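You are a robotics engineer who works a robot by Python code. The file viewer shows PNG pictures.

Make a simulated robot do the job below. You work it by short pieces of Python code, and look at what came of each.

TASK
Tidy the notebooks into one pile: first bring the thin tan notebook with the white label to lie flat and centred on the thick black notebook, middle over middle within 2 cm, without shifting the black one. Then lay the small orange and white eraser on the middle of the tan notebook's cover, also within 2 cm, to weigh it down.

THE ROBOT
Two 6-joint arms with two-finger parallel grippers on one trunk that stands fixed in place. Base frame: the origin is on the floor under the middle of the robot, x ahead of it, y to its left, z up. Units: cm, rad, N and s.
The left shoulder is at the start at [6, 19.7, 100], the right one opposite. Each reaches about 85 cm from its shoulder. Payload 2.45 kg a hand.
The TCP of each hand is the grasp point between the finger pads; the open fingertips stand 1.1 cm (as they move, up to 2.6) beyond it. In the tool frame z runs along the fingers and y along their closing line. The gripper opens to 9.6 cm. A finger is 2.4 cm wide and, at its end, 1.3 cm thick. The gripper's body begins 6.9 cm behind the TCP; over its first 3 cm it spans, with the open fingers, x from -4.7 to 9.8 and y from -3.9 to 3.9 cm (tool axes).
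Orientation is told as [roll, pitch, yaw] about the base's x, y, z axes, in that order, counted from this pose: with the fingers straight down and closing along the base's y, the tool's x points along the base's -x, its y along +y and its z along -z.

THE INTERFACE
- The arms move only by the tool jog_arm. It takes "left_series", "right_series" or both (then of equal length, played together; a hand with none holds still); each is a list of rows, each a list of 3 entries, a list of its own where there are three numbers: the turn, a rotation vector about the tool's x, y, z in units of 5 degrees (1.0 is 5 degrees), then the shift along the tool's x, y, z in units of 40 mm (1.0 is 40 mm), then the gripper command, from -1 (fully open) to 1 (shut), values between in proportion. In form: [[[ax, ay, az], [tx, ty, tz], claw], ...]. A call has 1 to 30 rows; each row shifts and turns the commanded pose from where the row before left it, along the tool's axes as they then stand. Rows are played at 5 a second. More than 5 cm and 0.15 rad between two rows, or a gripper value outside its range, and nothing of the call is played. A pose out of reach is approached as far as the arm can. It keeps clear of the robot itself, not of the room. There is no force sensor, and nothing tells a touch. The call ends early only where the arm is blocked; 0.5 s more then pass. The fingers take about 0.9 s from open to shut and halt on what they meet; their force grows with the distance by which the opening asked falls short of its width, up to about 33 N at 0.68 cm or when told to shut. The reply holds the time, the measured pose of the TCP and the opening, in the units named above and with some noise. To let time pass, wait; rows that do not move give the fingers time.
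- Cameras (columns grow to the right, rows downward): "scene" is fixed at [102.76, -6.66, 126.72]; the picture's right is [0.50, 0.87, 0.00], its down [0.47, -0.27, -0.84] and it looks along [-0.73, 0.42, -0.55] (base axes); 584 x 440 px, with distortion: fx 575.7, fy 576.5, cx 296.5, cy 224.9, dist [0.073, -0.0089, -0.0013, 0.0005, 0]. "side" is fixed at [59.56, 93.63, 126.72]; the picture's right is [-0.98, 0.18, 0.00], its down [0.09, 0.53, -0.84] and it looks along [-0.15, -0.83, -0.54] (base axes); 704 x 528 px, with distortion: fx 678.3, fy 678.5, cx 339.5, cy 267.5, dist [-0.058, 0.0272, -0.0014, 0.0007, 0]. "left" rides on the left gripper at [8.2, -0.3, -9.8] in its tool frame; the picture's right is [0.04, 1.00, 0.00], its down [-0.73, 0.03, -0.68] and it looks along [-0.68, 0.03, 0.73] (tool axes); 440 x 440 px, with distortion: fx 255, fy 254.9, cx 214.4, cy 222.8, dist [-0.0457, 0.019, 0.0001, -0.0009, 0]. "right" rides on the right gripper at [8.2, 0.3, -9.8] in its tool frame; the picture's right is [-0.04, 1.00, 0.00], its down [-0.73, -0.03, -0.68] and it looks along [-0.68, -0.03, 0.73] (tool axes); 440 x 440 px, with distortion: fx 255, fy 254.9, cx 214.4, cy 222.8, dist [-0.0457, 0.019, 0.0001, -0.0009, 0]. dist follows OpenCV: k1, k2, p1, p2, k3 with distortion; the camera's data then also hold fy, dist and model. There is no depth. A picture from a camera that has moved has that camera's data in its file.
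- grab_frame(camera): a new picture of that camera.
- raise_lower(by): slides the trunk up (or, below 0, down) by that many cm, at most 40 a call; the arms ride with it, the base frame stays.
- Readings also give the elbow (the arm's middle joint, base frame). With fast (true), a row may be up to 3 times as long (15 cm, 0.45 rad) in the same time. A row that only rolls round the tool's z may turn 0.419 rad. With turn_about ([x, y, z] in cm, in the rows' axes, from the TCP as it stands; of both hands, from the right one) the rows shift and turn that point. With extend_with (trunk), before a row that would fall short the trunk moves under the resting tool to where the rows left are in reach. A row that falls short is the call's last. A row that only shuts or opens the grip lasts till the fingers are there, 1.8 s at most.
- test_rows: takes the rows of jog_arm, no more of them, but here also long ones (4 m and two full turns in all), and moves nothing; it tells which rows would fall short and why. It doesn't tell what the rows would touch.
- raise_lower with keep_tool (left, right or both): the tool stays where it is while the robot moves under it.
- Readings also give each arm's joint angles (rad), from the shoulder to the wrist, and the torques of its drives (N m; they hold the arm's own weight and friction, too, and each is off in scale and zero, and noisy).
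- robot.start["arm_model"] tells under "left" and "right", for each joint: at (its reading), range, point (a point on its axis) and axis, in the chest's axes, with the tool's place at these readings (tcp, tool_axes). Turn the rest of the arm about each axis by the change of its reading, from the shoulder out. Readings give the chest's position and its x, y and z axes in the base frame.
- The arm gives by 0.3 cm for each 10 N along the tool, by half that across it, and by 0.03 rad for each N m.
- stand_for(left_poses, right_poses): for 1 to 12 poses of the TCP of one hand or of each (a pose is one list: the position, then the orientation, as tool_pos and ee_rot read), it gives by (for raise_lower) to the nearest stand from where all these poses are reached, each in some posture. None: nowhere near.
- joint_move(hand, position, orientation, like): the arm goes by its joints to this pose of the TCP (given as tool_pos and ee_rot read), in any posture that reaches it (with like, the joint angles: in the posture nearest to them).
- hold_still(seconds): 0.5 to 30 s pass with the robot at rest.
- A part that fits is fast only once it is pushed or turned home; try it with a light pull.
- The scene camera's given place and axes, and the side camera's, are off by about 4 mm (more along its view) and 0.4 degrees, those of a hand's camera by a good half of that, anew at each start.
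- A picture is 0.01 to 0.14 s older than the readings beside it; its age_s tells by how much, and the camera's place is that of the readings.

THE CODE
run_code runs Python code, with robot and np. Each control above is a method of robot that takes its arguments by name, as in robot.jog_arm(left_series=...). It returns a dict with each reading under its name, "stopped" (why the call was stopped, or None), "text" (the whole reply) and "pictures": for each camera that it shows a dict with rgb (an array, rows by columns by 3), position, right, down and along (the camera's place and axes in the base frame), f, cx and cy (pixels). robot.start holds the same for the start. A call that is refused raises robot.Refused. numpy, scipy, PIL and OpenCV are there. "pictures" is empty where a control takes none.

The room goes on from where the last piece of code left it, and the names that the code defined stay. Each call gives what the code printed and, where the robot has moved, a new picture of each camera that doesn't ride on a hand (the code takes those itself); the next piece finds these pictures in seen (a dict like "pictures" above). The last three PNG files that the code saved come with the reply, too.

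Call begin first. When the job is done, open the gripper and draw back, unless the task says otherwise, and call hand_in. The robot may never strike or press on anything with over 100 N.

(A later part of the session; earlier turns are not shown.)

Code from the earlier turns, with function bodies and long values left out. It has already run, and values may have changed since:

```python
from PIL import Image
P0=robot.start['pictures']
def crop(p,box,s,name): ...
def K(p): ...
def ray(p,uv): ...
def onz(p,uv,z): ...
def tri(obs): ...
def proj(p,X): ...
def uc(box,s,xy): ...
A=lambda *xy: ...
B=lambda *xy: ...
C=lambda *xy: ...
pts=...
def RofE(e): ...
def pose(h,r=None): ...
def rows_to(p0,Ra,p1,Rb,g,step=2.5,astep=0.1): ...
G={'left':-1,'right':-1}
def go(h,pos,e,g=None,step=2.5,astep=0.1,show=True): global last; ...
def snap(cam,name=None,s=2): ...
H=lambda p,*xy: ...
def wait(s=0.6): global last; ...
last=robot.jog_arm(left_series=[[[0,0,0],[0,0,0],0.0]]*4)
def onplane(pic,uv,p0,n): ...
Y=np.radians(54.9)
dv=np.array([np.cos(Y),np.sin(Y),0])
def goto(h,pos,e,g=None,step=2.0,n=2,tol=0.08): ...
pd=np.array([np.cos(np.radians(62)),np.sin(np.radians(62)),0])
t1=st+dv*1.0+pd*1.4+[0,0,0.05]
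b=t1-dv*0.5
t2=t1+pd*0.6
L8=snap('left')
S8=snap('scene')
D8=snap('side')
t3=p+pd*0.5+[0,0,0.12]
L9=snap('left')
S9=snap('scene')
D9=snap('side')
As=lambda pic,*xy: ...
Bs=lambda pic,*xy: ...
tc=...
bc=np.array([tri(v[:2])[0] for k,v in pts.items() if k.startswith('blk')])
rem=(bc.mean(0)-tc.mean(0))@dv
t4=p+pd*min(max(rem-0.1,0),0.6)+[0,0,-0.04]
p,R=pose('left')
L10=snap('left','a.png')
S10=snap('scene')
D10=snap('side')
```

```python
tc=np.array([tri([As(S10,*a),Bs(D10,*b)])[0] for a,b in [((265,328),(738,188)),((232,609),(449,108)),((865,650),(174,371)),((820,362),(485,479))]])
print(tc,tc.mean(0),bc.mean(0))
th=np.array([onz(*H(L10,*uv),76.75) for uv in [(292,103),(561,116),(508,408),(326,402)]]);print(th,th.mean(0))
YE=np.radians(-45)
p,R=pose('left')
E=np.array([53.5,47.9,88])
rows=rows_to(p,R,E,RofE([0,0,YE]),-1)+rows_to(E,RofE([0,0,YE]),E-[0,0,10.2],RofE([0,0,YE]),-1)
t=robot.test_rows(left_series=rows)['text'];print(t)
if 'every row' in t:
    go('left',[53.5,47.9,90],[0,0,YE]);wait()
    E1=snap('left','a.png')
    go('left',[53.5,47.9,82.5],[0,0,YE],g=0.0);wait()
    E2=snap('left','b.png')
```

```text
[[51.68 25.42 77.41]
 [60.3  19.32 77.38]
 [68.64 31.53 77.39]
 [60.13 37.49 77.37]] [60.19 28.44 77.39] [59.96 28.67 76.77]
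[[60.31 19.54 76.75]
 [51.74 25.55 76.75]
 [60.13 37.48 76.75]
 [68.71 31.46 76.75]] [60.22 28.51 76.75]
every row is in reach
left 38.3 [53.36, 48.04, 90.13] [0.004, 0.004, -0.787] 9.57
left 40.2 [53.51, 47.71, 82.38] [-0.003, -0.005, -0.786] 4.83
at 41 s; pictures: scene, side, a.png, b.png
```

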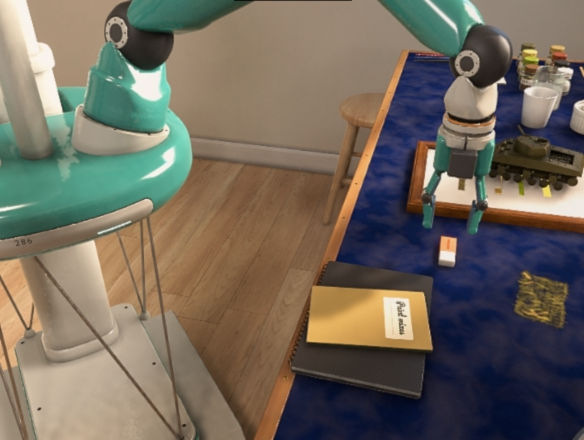

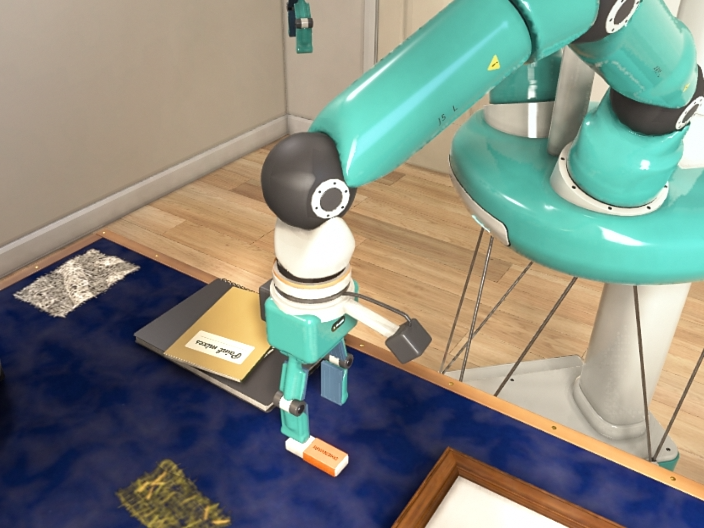

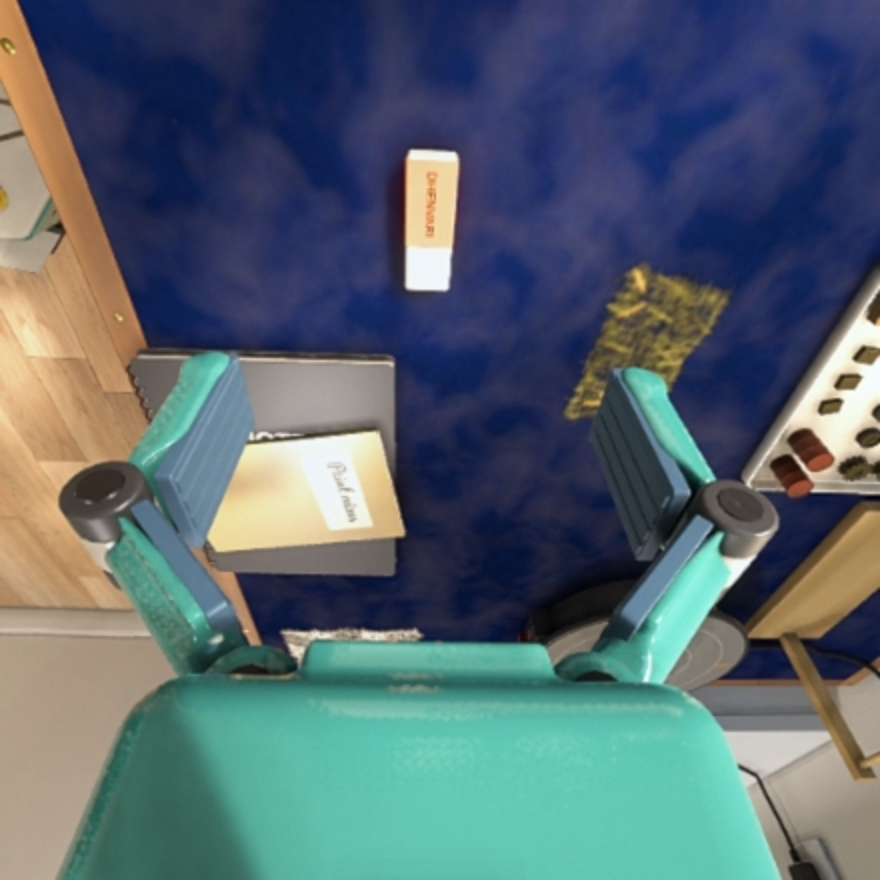

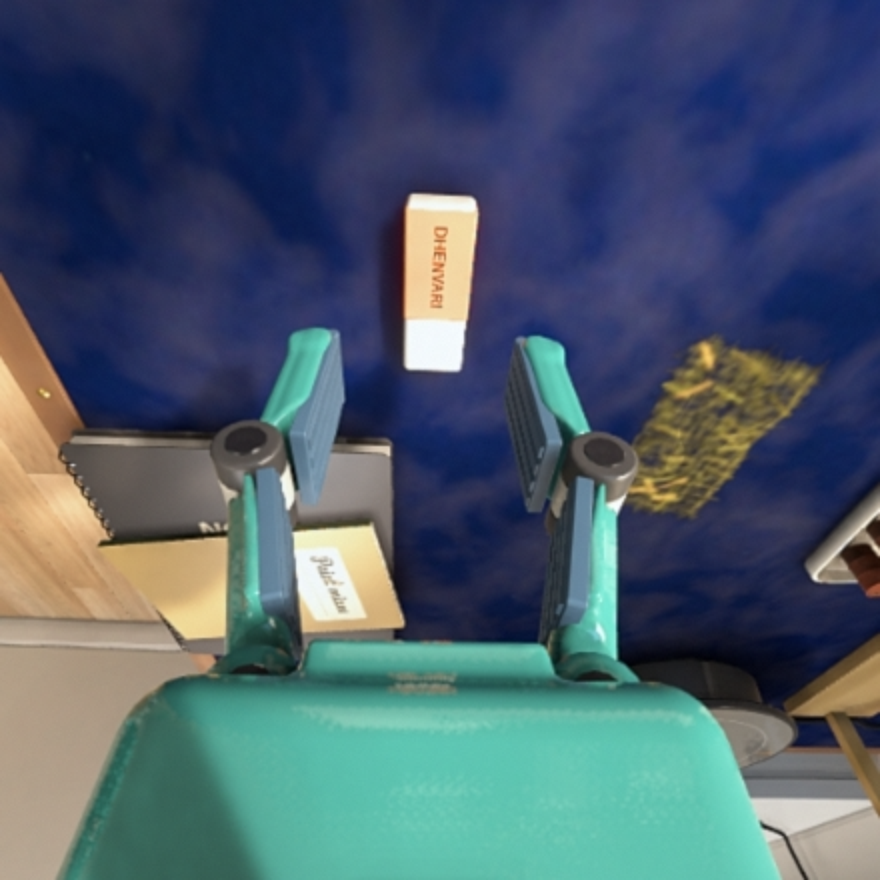

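```python
e1=[(406,159),(460,161),(449,290),(405,289)];e2=[(405,208),(479,211),(461,371),(404,369)]
for a,b in zip(e1,e2): print(tri([H(E1,*a),H(E2,*b)]))
ec=np.array([onz(*H(E2,*b),76.1) for b in e2]);print(ec,ec.mean(0))
ax=(ec[2]+ec[3]-ec[0]-ec[1]);YE=np.arctan2(ax[1],ax[0]);print(np.degrees(YE))
EC=ec.mean(0)
goto('left',np.array([EC[0],EC[1],80.0]),[0,0,YE],step=1,n=1,tol=0.2)
go('left',[EC[0],EC[1],78.05],[0,0,YE],step=0.5);wait()
print(last['left_tool_pos'])
E3=snap('left','a.png');S11=snap('scene');D11=snap('side')
crop(S11,(390,190,510,290),8,'b.png');crop(D11,(250,380,390,500),7,'c.png')
```

```text
(array([50.75, 49.07, 75.94]), [0.02, 0.02])
(array([52.4 , 50.7 , 75.85]), [0.02, 0.02])
(array([56.35, 46.57, 76.33]), [0.03, 0.03])
(array([54.87, 44.98, 76.22]), [0.02, 0.02])
[[50.71 49.1  76.1 ]
 [52.31 50.71 76.1 ]
 [56.46 46.45 76.1 ]
 [54.91 44.91 76.1 ]] [53.6  47.79 76.1 ]
-45.39383641138884
left 43.3 [53.65, 47.73, 80.06] [0.002, 0.004, -0.79] 4.83
left 44.8 [53.53, 47.89, 77.94] [-0.004, -0.006, -0.798] 4.83
[53.55, 47.87, 77.96]
at 45 s; pictures: scene, side, a.png, b.png, c.png
```

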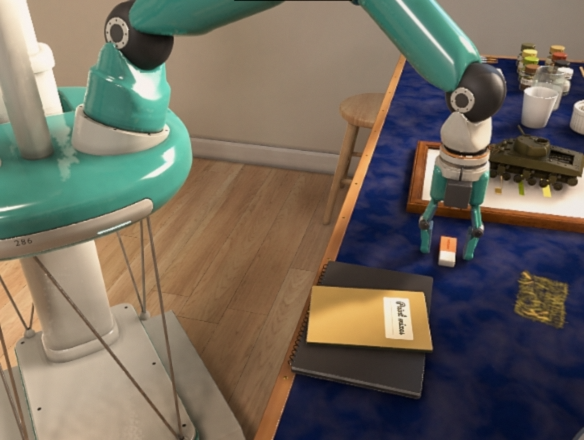

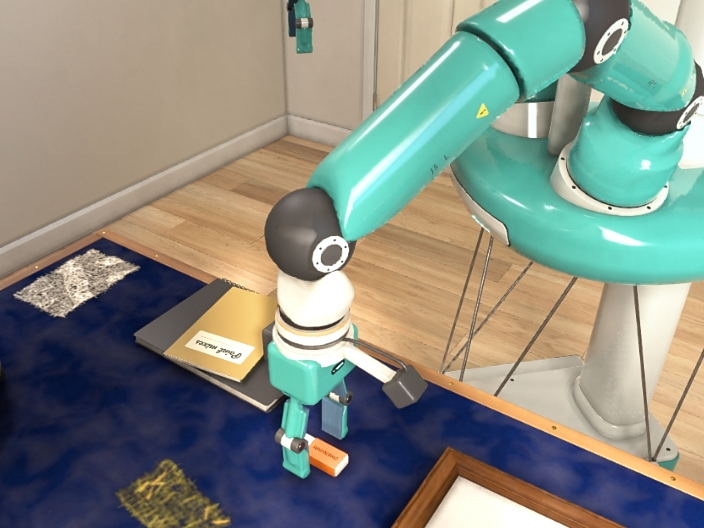

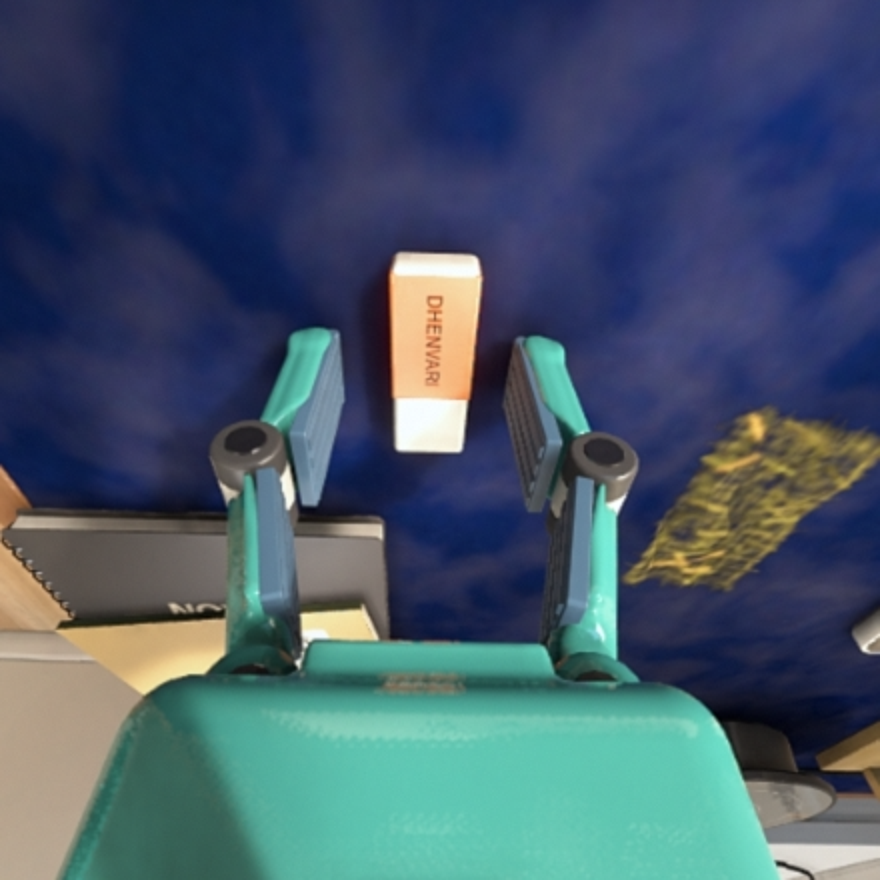

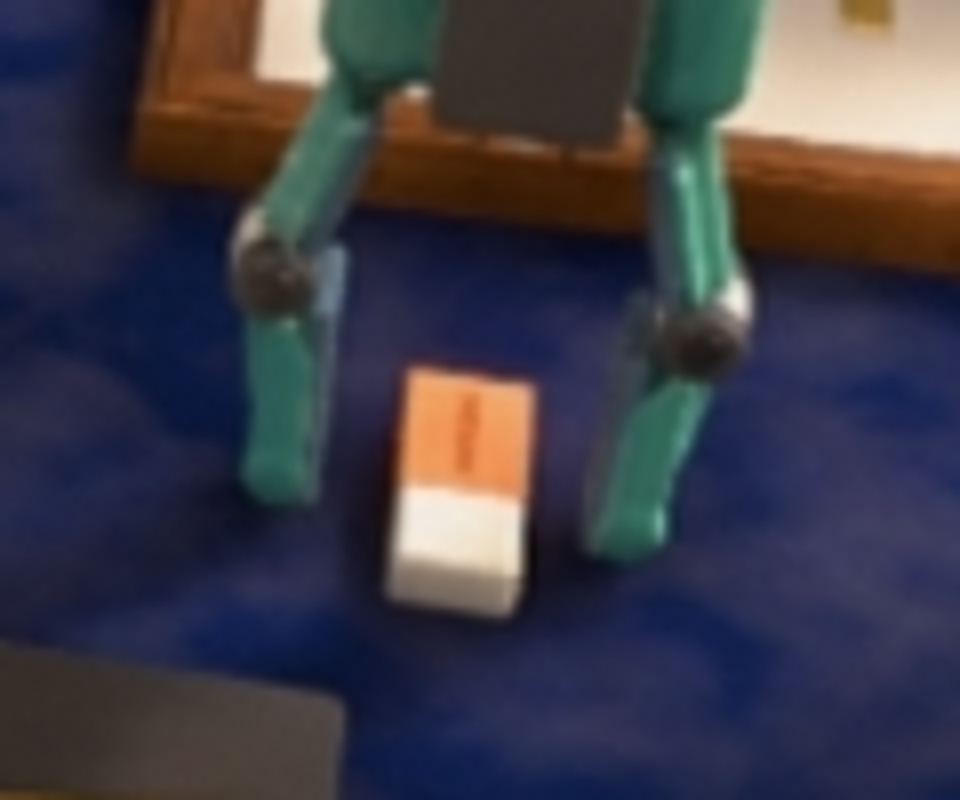

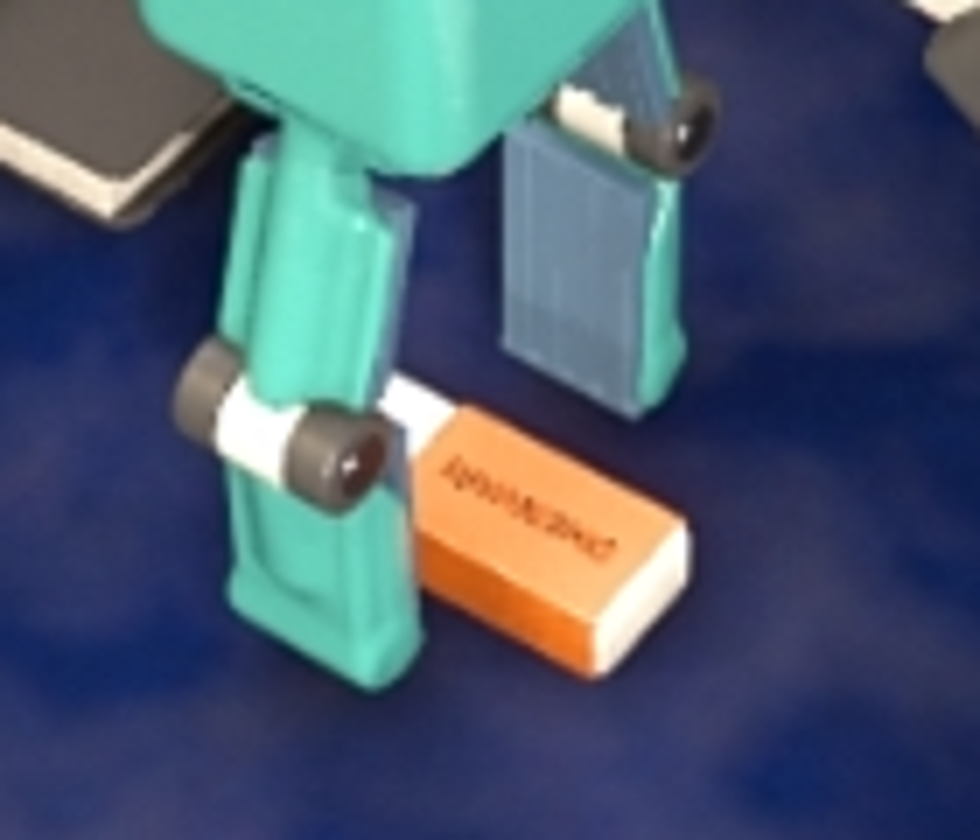

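```python
p,R=pose('left')
go('left',p+R[:,1]*0.12+[0,0,-0.1],last['left_ee_rot']);wait(0.5)
last=robot.jog_arm(left_series=[[[0,0,0],[0,0,0],g] for g in [0.15,0.3,0.4,0.48,0.55,0.62,0.68,0.68]]);G['left']=0.68;wait()
pg,Rg=pose('left');print(pg,last['left_finger_gap'])
E4=snap('left','a.png')
go('left',pg+[0,0,2],[0,0,YE],step=0.5)
go('left',pg+[0,0,7],[0,0,YE],step=1.2);wait()
print(last['left_finger_gap'])
E5=snap('left','b.png');D12=snap('side');crop(D12,(250,340,390,500),6,'c.png')
```

```text
left 46.0 [53.61, 47.81, 77.87] [-0.005, -0.005, -0.8] 4.83
[53.74 47.92 78.  ] 2.19
left 50.6 [53.75, 47.93, 79.89] [0.003, -0.002, -0.791] 2.19
left 52.0 [53.67, 47.83, 85.07] [0.001, -0.002, -0.791] 2.19
2.19
at 53 s; pictures: scene, side, a.png, b.png, c.png
```

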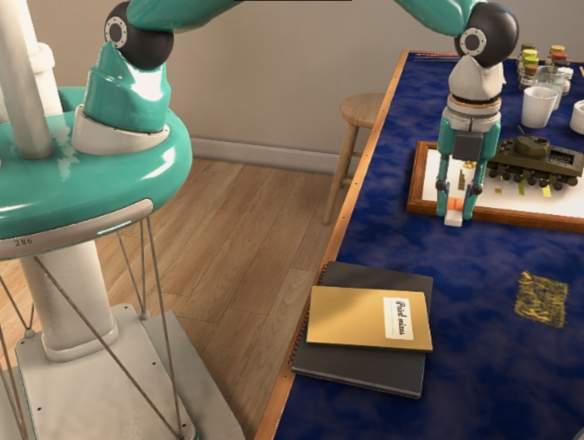

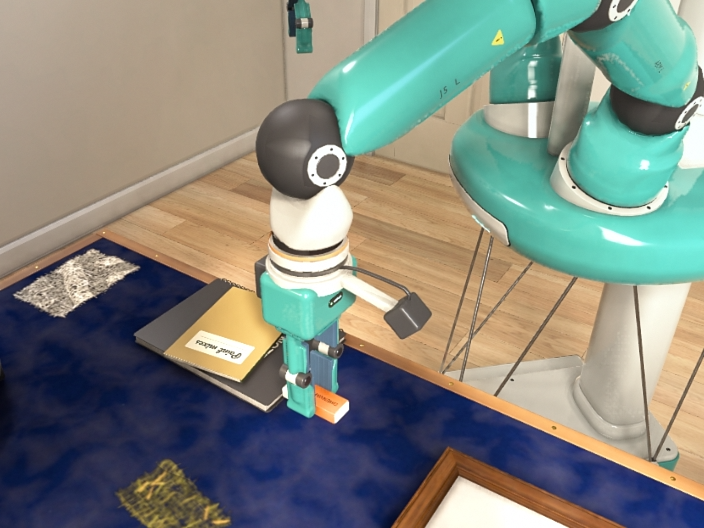

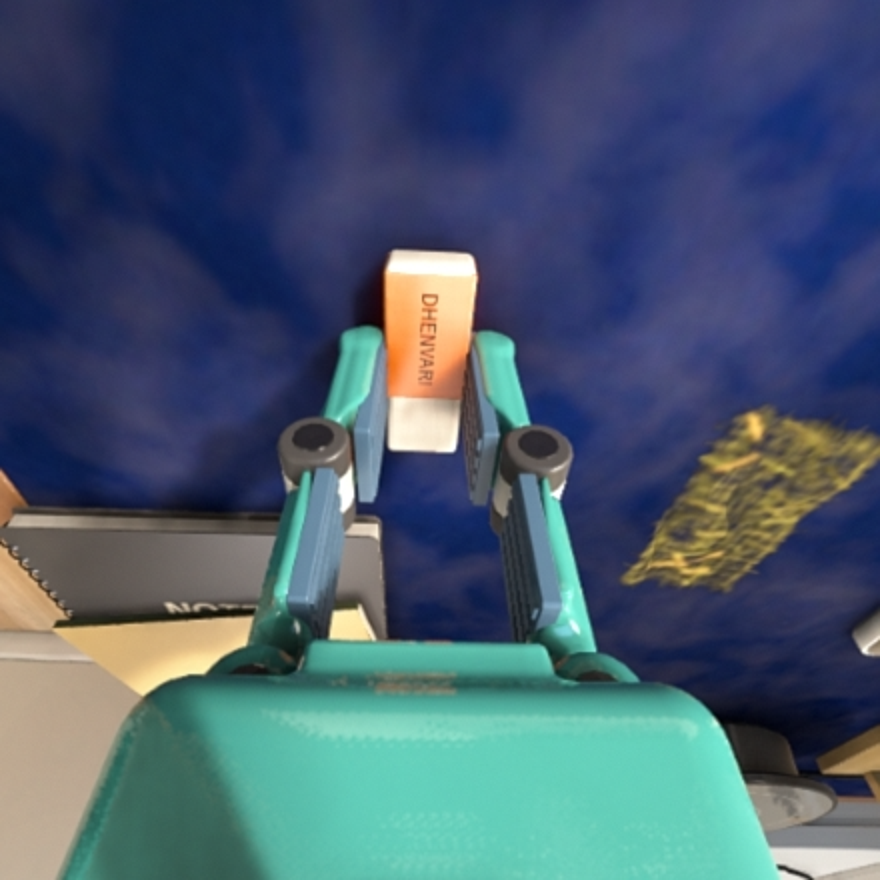

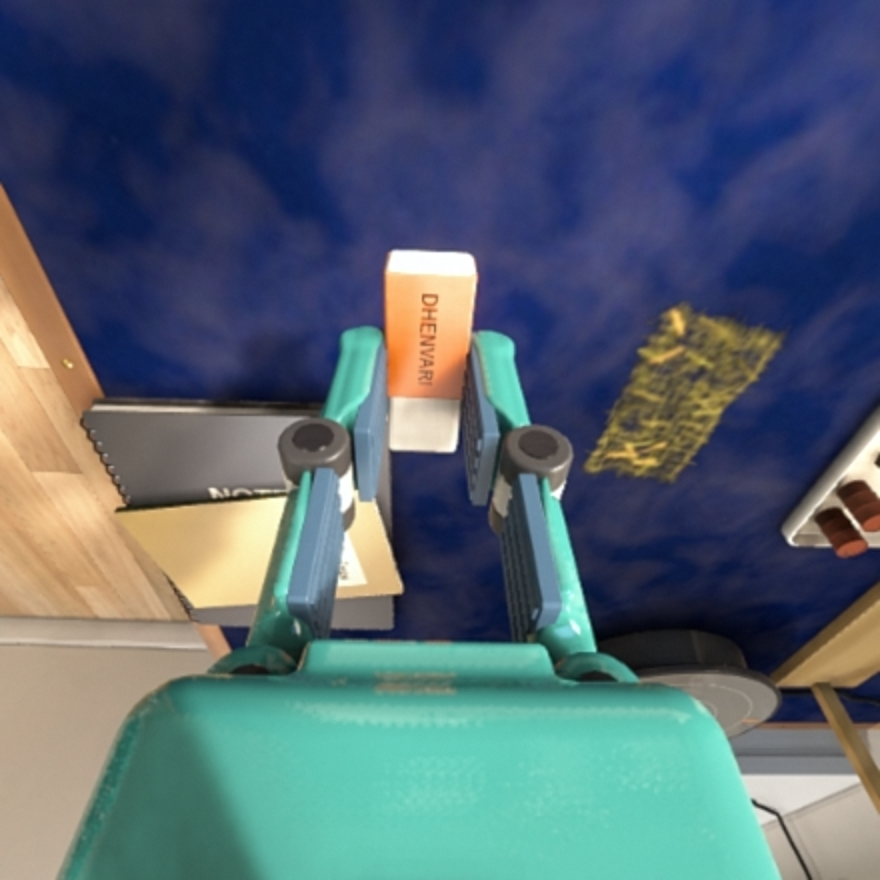

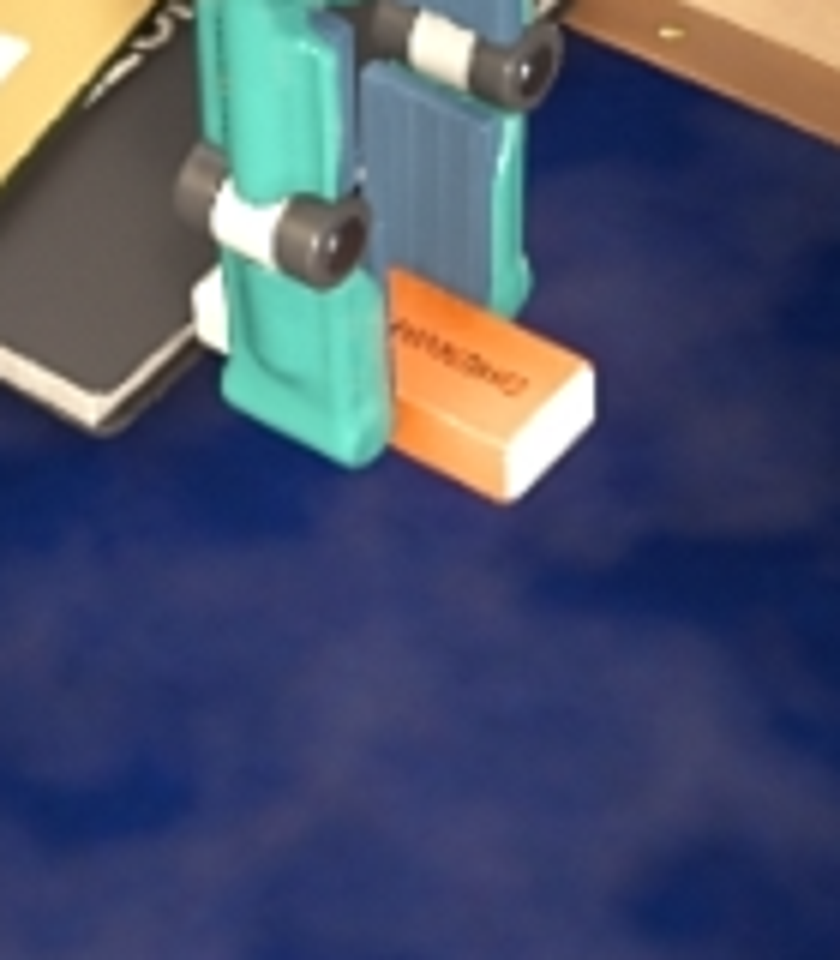

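```python
T=np.array([60.22,28.51,0]);YP=np.radians(-35)
go('left',T+[0,0,85],[0,0,YP],step=1.8);wait(0.5)
go('left',T+[0,0,80.8],[0,0,YP],step=0.8);wait()
print(last['left_tool_pos'],last['left_finger_gap'])
E6=snap('left','a.png');S13=snap('scene');D13=snap('side')
crop(S13,(290,240,450,380),6,'b.png');crop(D13,(150,260,320,400),6,'c.png')
```

```text
left 55.3 [59.96, 28.53, 84.88] [0.001, 0.003, -0.616] 2.19
left 57.4 [60.54, 28.5, 80.68] [0.002, 0.0, -0.61] 2.19
[60.54, 28.49, 80.73] 2.19
at 58 s; pictures: scene, side, a.png, b.png, c.png
```

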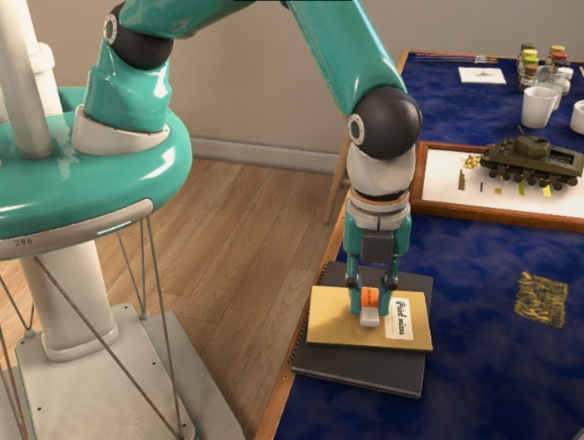

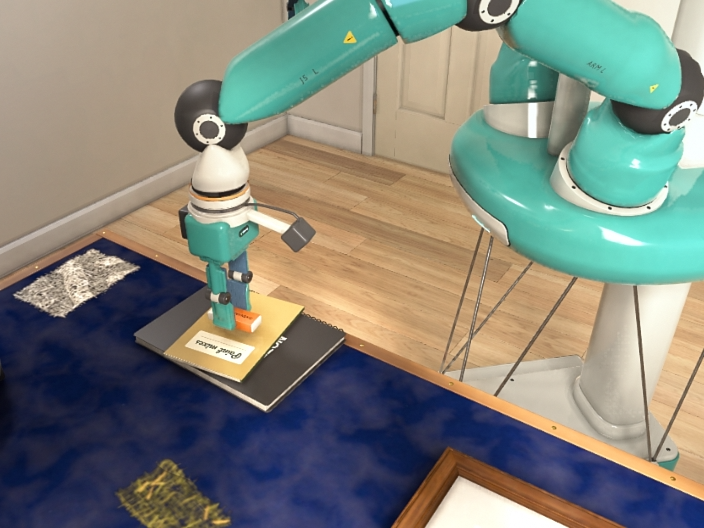

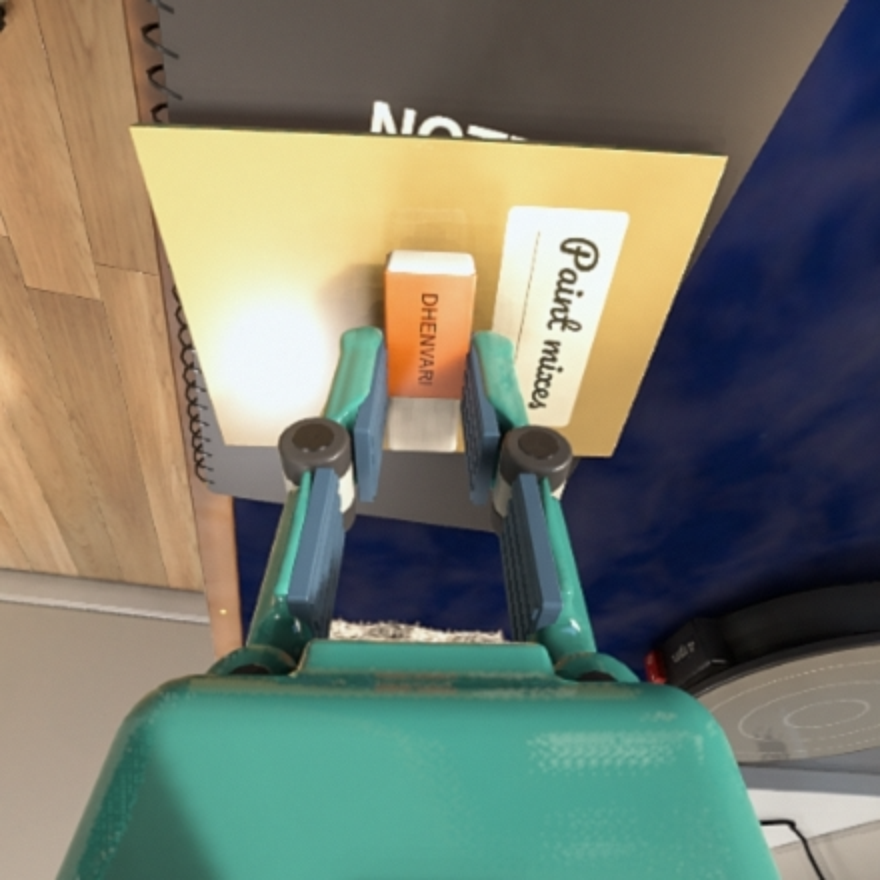

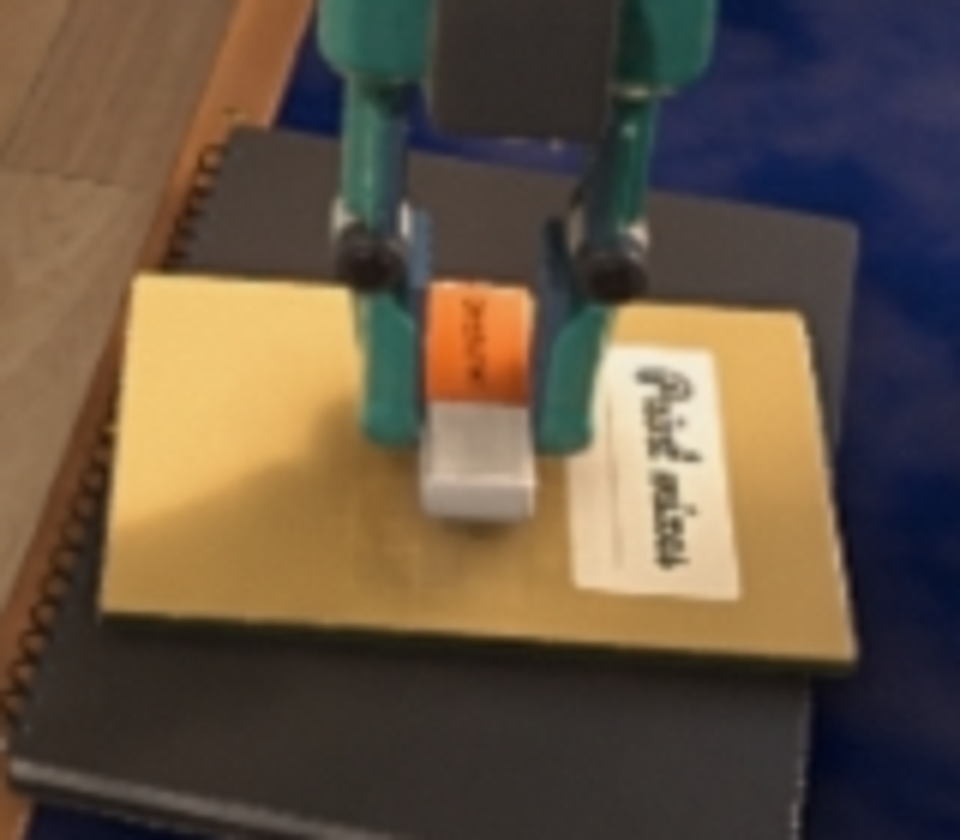

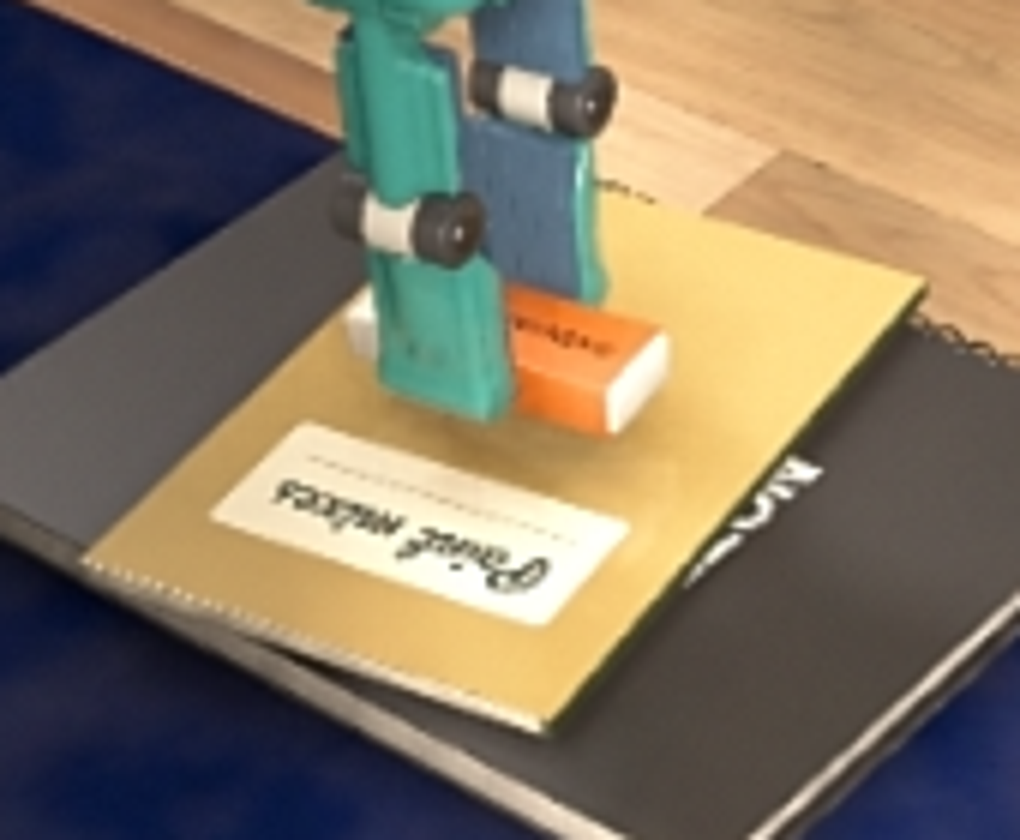

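```python
x,res=tri([(S13,uc((290,240),6,(531,288))),(D13,uc((150,260),6,(607,384)))]);print('eraser top corner',x,res,'gap',x[2]-1.15-77.39)
go('left',[60.35,28.55,79.85],[0,0,YP],step=0.2);wait()
print(last['left_tool_pos'],last['left_joint torques'])
E7=snap('left','a.png');S14=snap('scene');D14=snap('side')
crop(S14,(290,240,450,380),6,'b.png');crop(D14,(150,260,320,400),6,'c.png')
```

```text
eraser top corner [58.54 30.93 79.73] [0.25, 0.25] gap 1.1865640007991374
left 59.3 [60.27, 28.37, 79.87] [0.002, 0.0, -0.61] 2.19
[60.28, 28.38, 79.88] [-7.46, -19.62, 0.48, -5.28, -0.02, -0.08, 0.07]
at 60 s; pictures: scene, side, a.png, b.png, c.png
```

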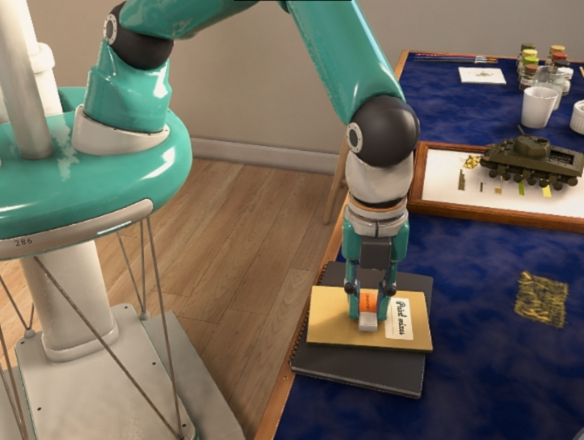

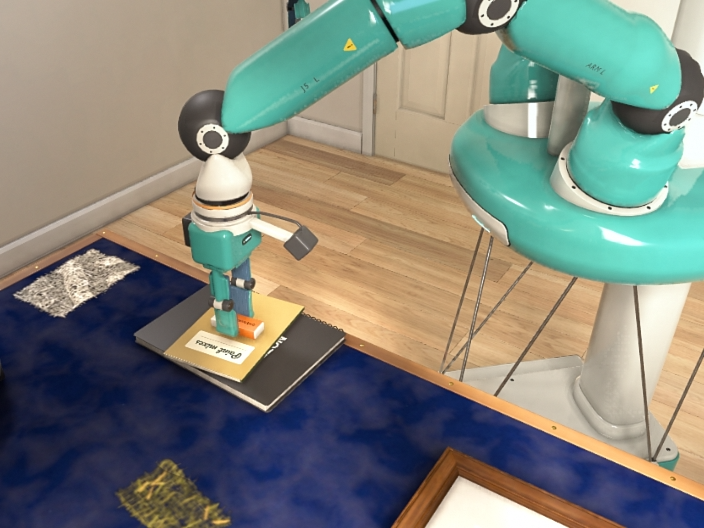

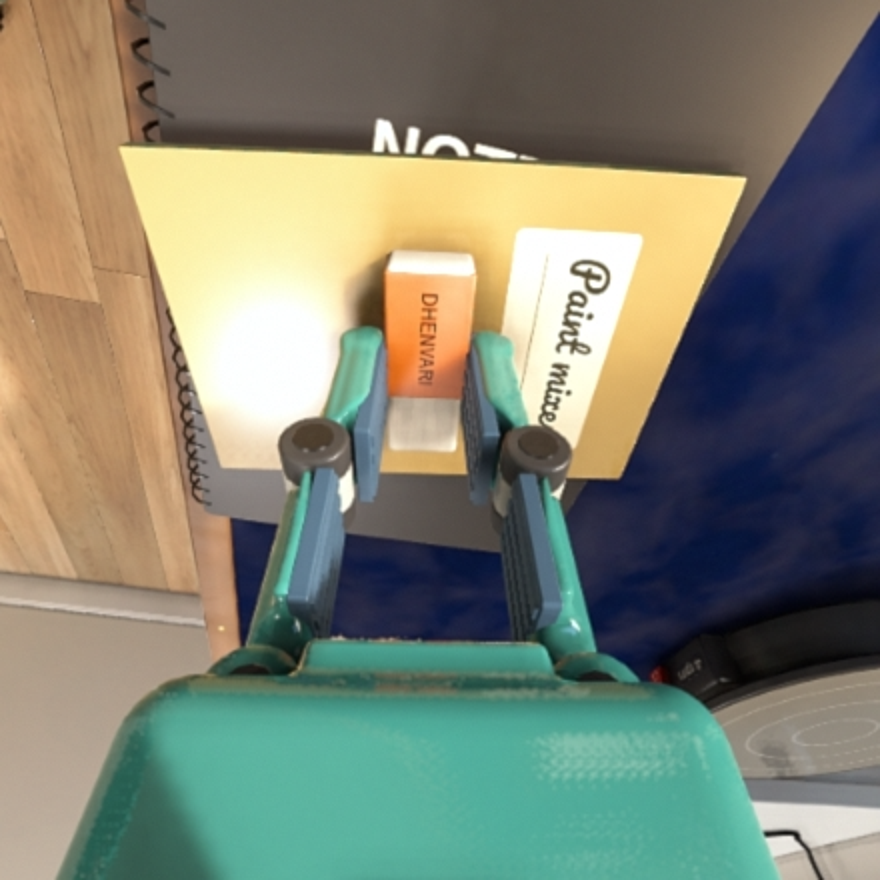

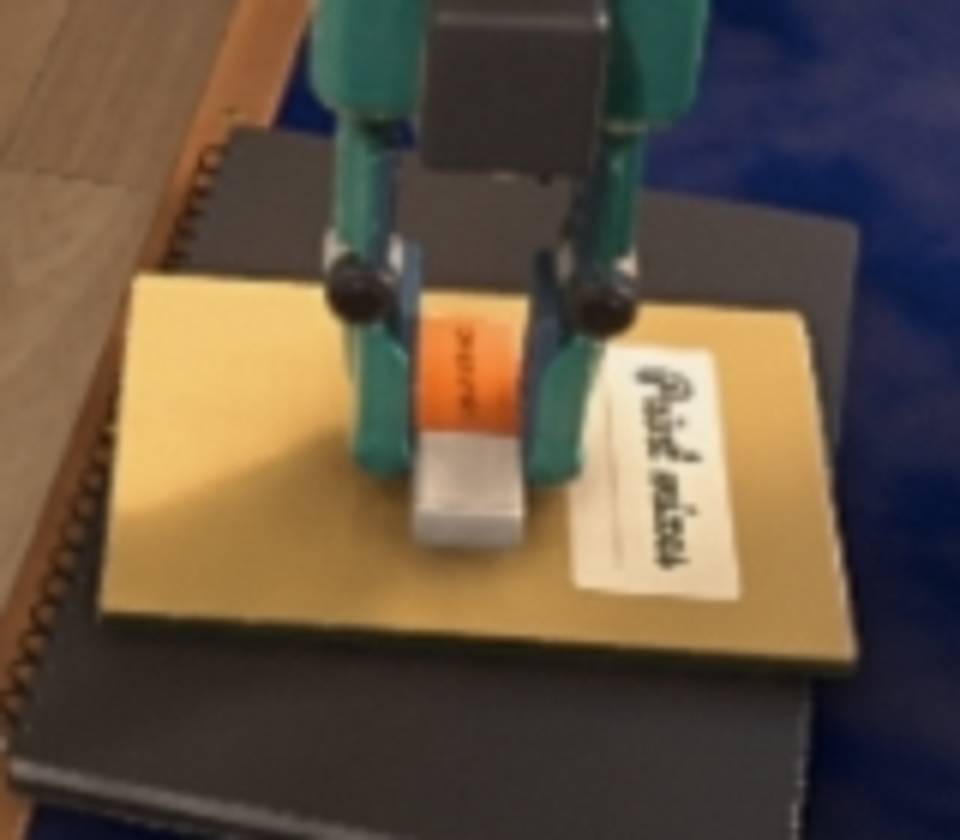

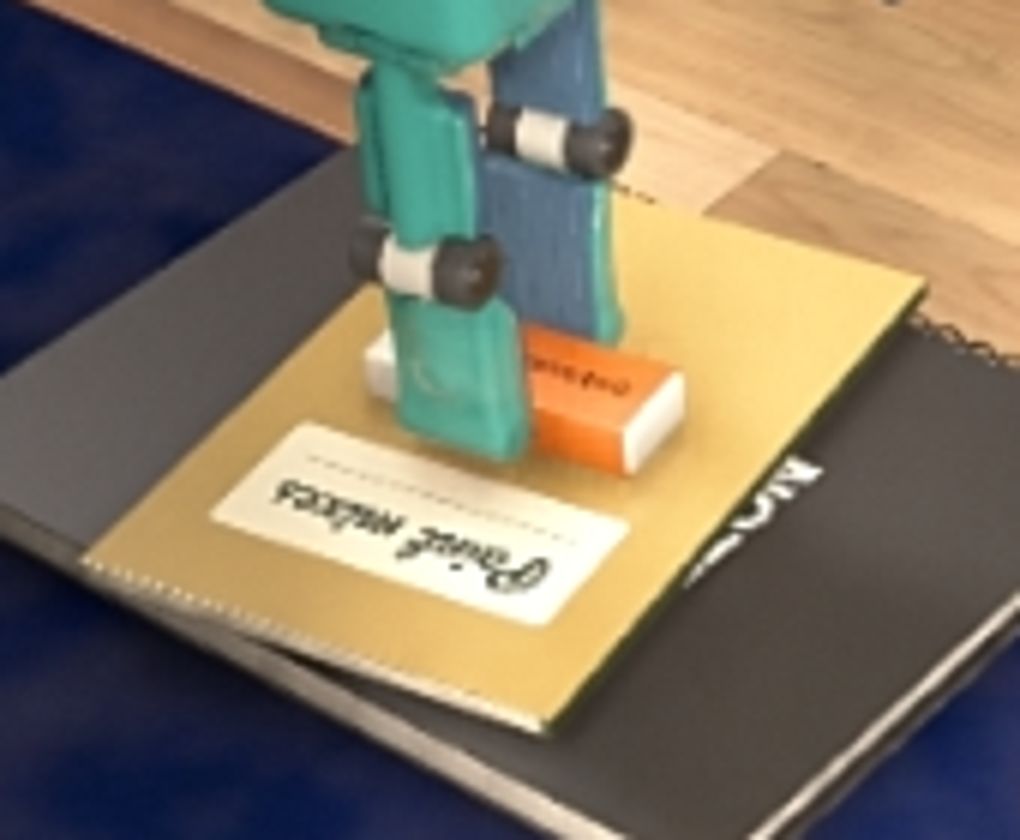

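```python
p,R=pose('left')
go('left',p+[0,0,-0.27],last['left_ee_rot'],step=0.1);wait()
print(last['left_tool_pos'],last['left_joint torques'])
last=robot.jog_arm(left_series=[[[0,0,0],[0,0,0],g] for g in [0.55,0.45,0.35,0.2,0.0,0.0]]);G['left']=0.0;wait()
p,R=pose('left');print(p,last['left_finger_gap'])
go('left',p+[0,0,3],[0,0,YP],step=0.6)
go('left',p+[0,0,11],[0,0,YP],step=1.5)
go('left',p+[0,0,11],[0,0,YP],g=-1);wait(1.0)
F1=snap('left','a.png')
go('left',[42,42,97],[0,0,0]);wait(2)
print(last['left_finger_gap'])
S15=snap('scene');D15=snap('side')
crop(S15,(260,220,480,420),5,'b.png');crop(D15,(120,260,370,490),4,'c.png')
```

```text
left 60.7 [60.36, 28.41, 79.77] [0.003, -0.002, -0.61] 2.19
[60.35, 28.37, 79.77] [-7.51, -17.27, 0.42, -4.38, 0.19, -0.11, 0.12]
[60.39 28.25 79.64] 4.75
left 65.7 [60.42, 28.39, 82.38] [0.002, 0.0, -0.61] 4.75
left 67.2 [60.23, 28.05, 91.08] [0.002, 0.0, -0.61] 4.75
left 68.3 [60.35, 28.4, 90.55] [-0.006, 0.002, -0.609] 9.55
left 71.9 [42.45, 42.16, 96.83] [-0.003, -0.005, 0.004] 9.55
9.55
at 74 s; pictures: scene, side, a.png, b.png, c.png
```

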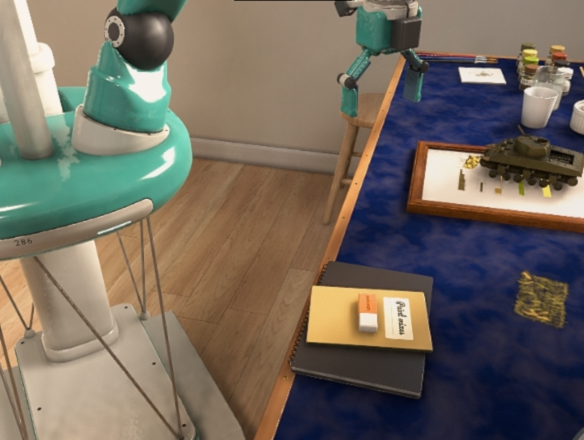

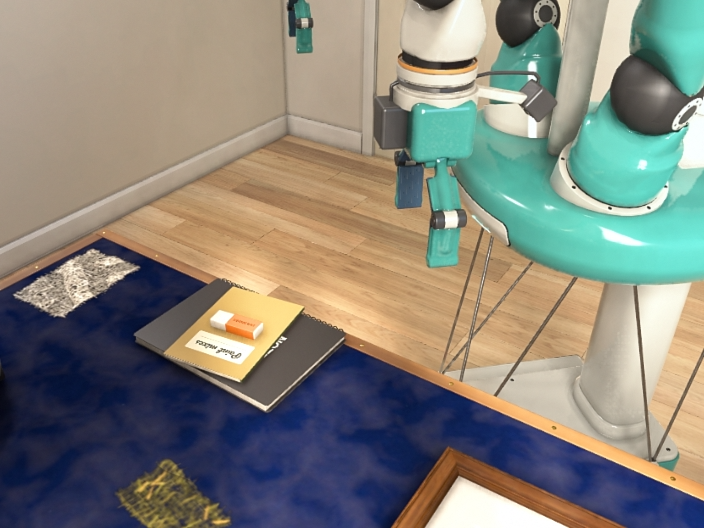

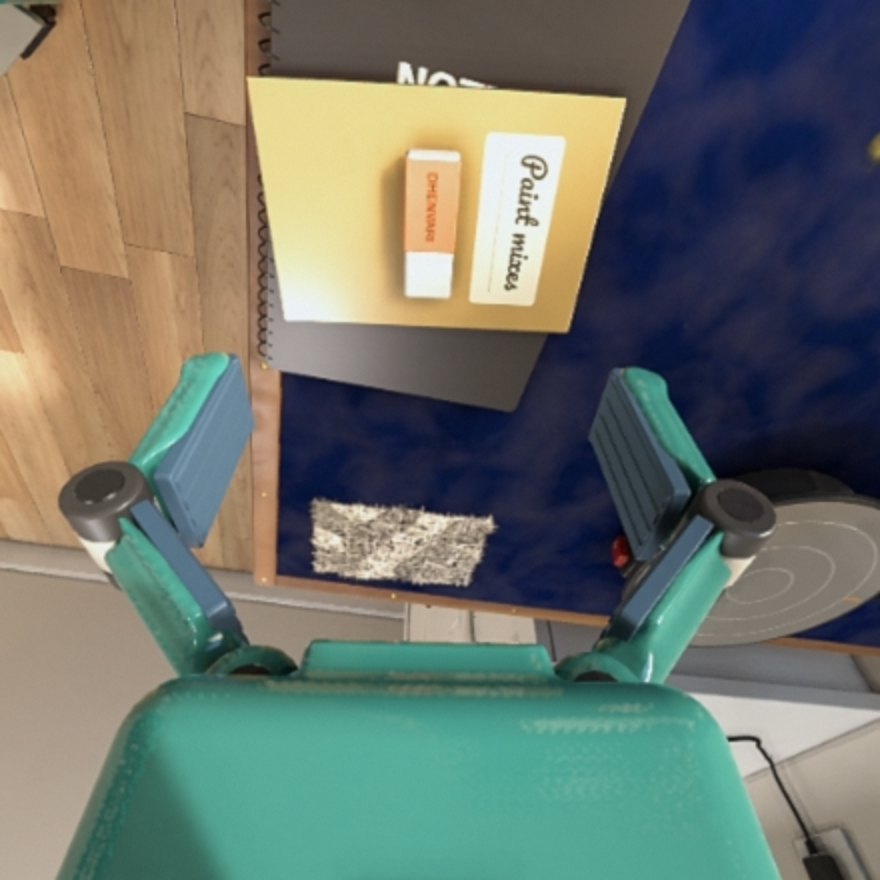

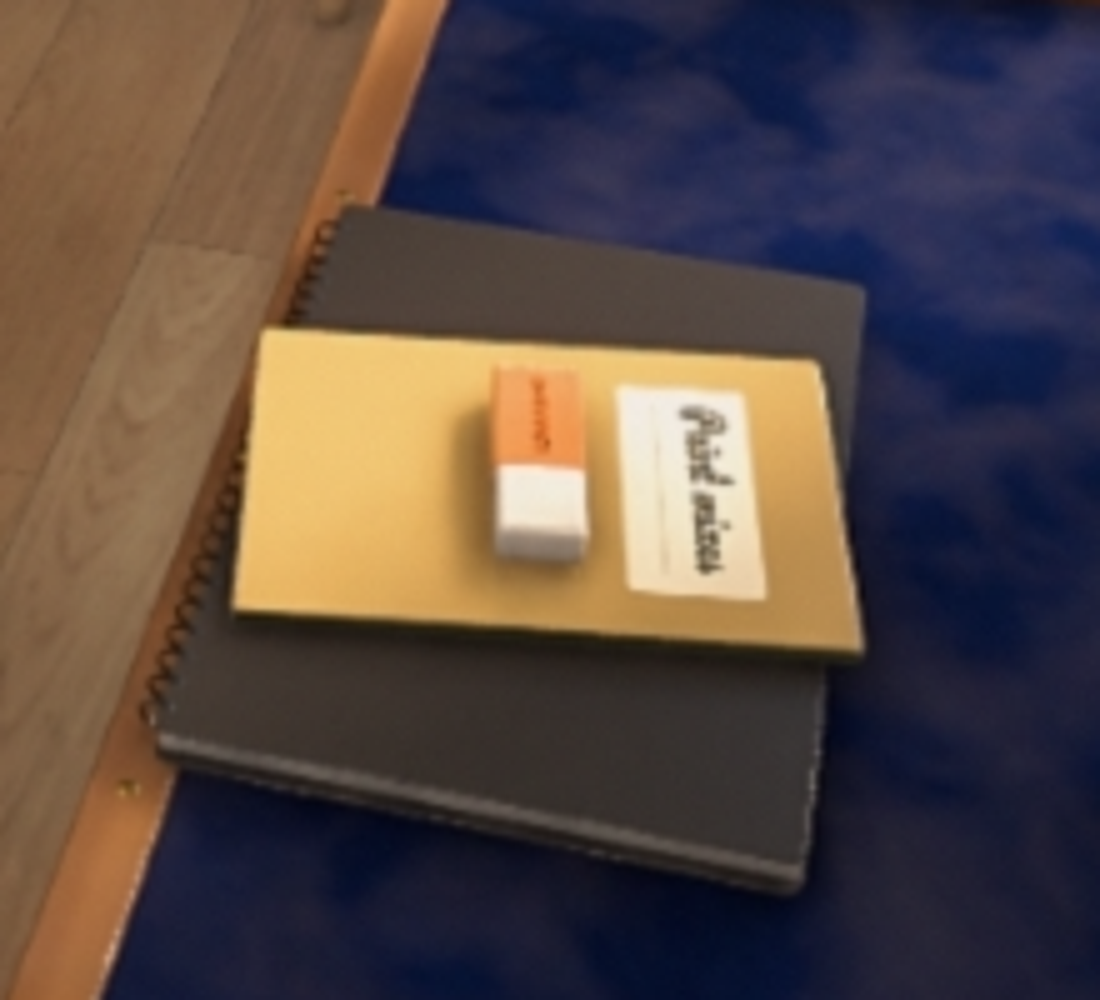

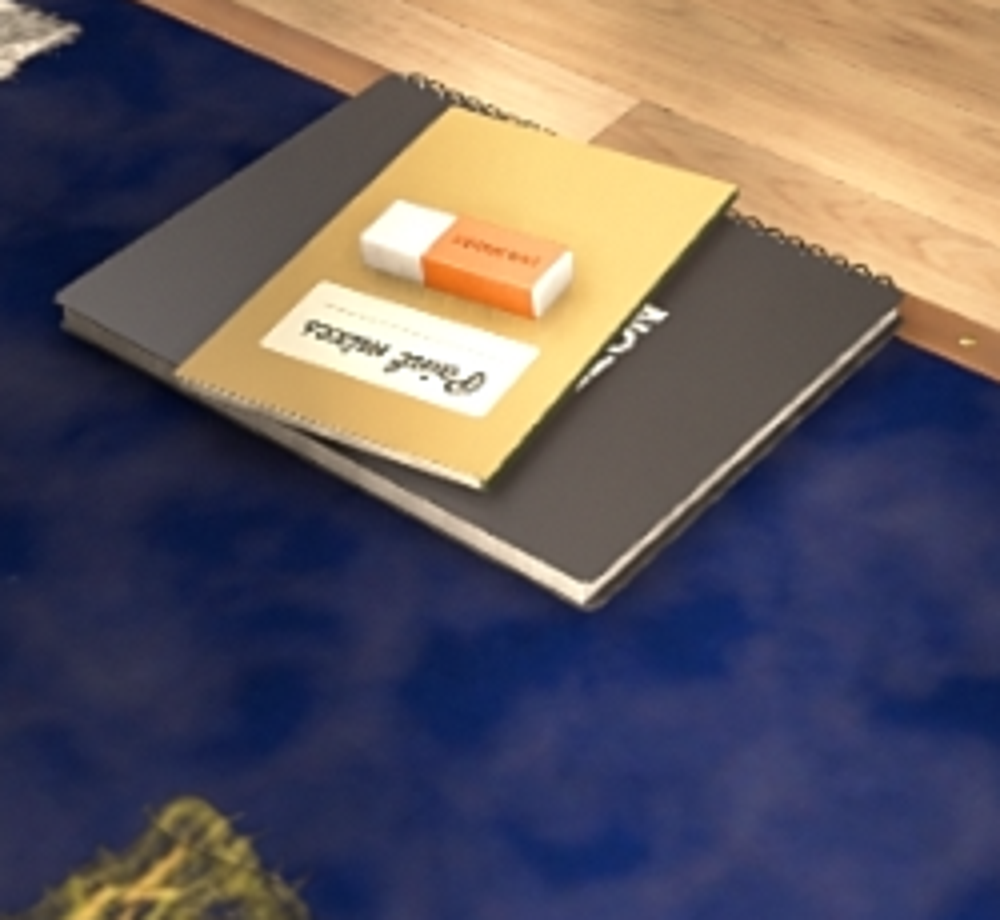

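```python
e=np.array([tri([As(S15,*a),Bs(D15,*b)])[0] for a,b in [((494,369),(574,251)),((580,372),(533,287)),((587,531),(360,237)),((498,527),(399,199))]])
print(e,e.mean(0))
print('eraser-tan',np.linalg.norm((e.mean(0)-tc.mean(0))[:2]),'tan-black',np.linalg.norm((tc.mean(0)-bc.mean(0))[:2]))
Image.blend(Image.fromarray(P0['scene']['rgb']),Image.fromarray(S15['rgb']),0.5).crop((260,20,584,420)).resize((972,1200),Image.BICUBIC).save('a.png')
```

```text
[[57.02 29.09 78.37]
 [58.34 30.83 78.53]
 [63.2  27.48 78.51]
 [62.01 25.71 78.48]] [60.14 28.28 78.47]
eraser-tan 0.16930138301074485 tan-black 0.3237848593411103
at 74 s; pictures: a.png
```

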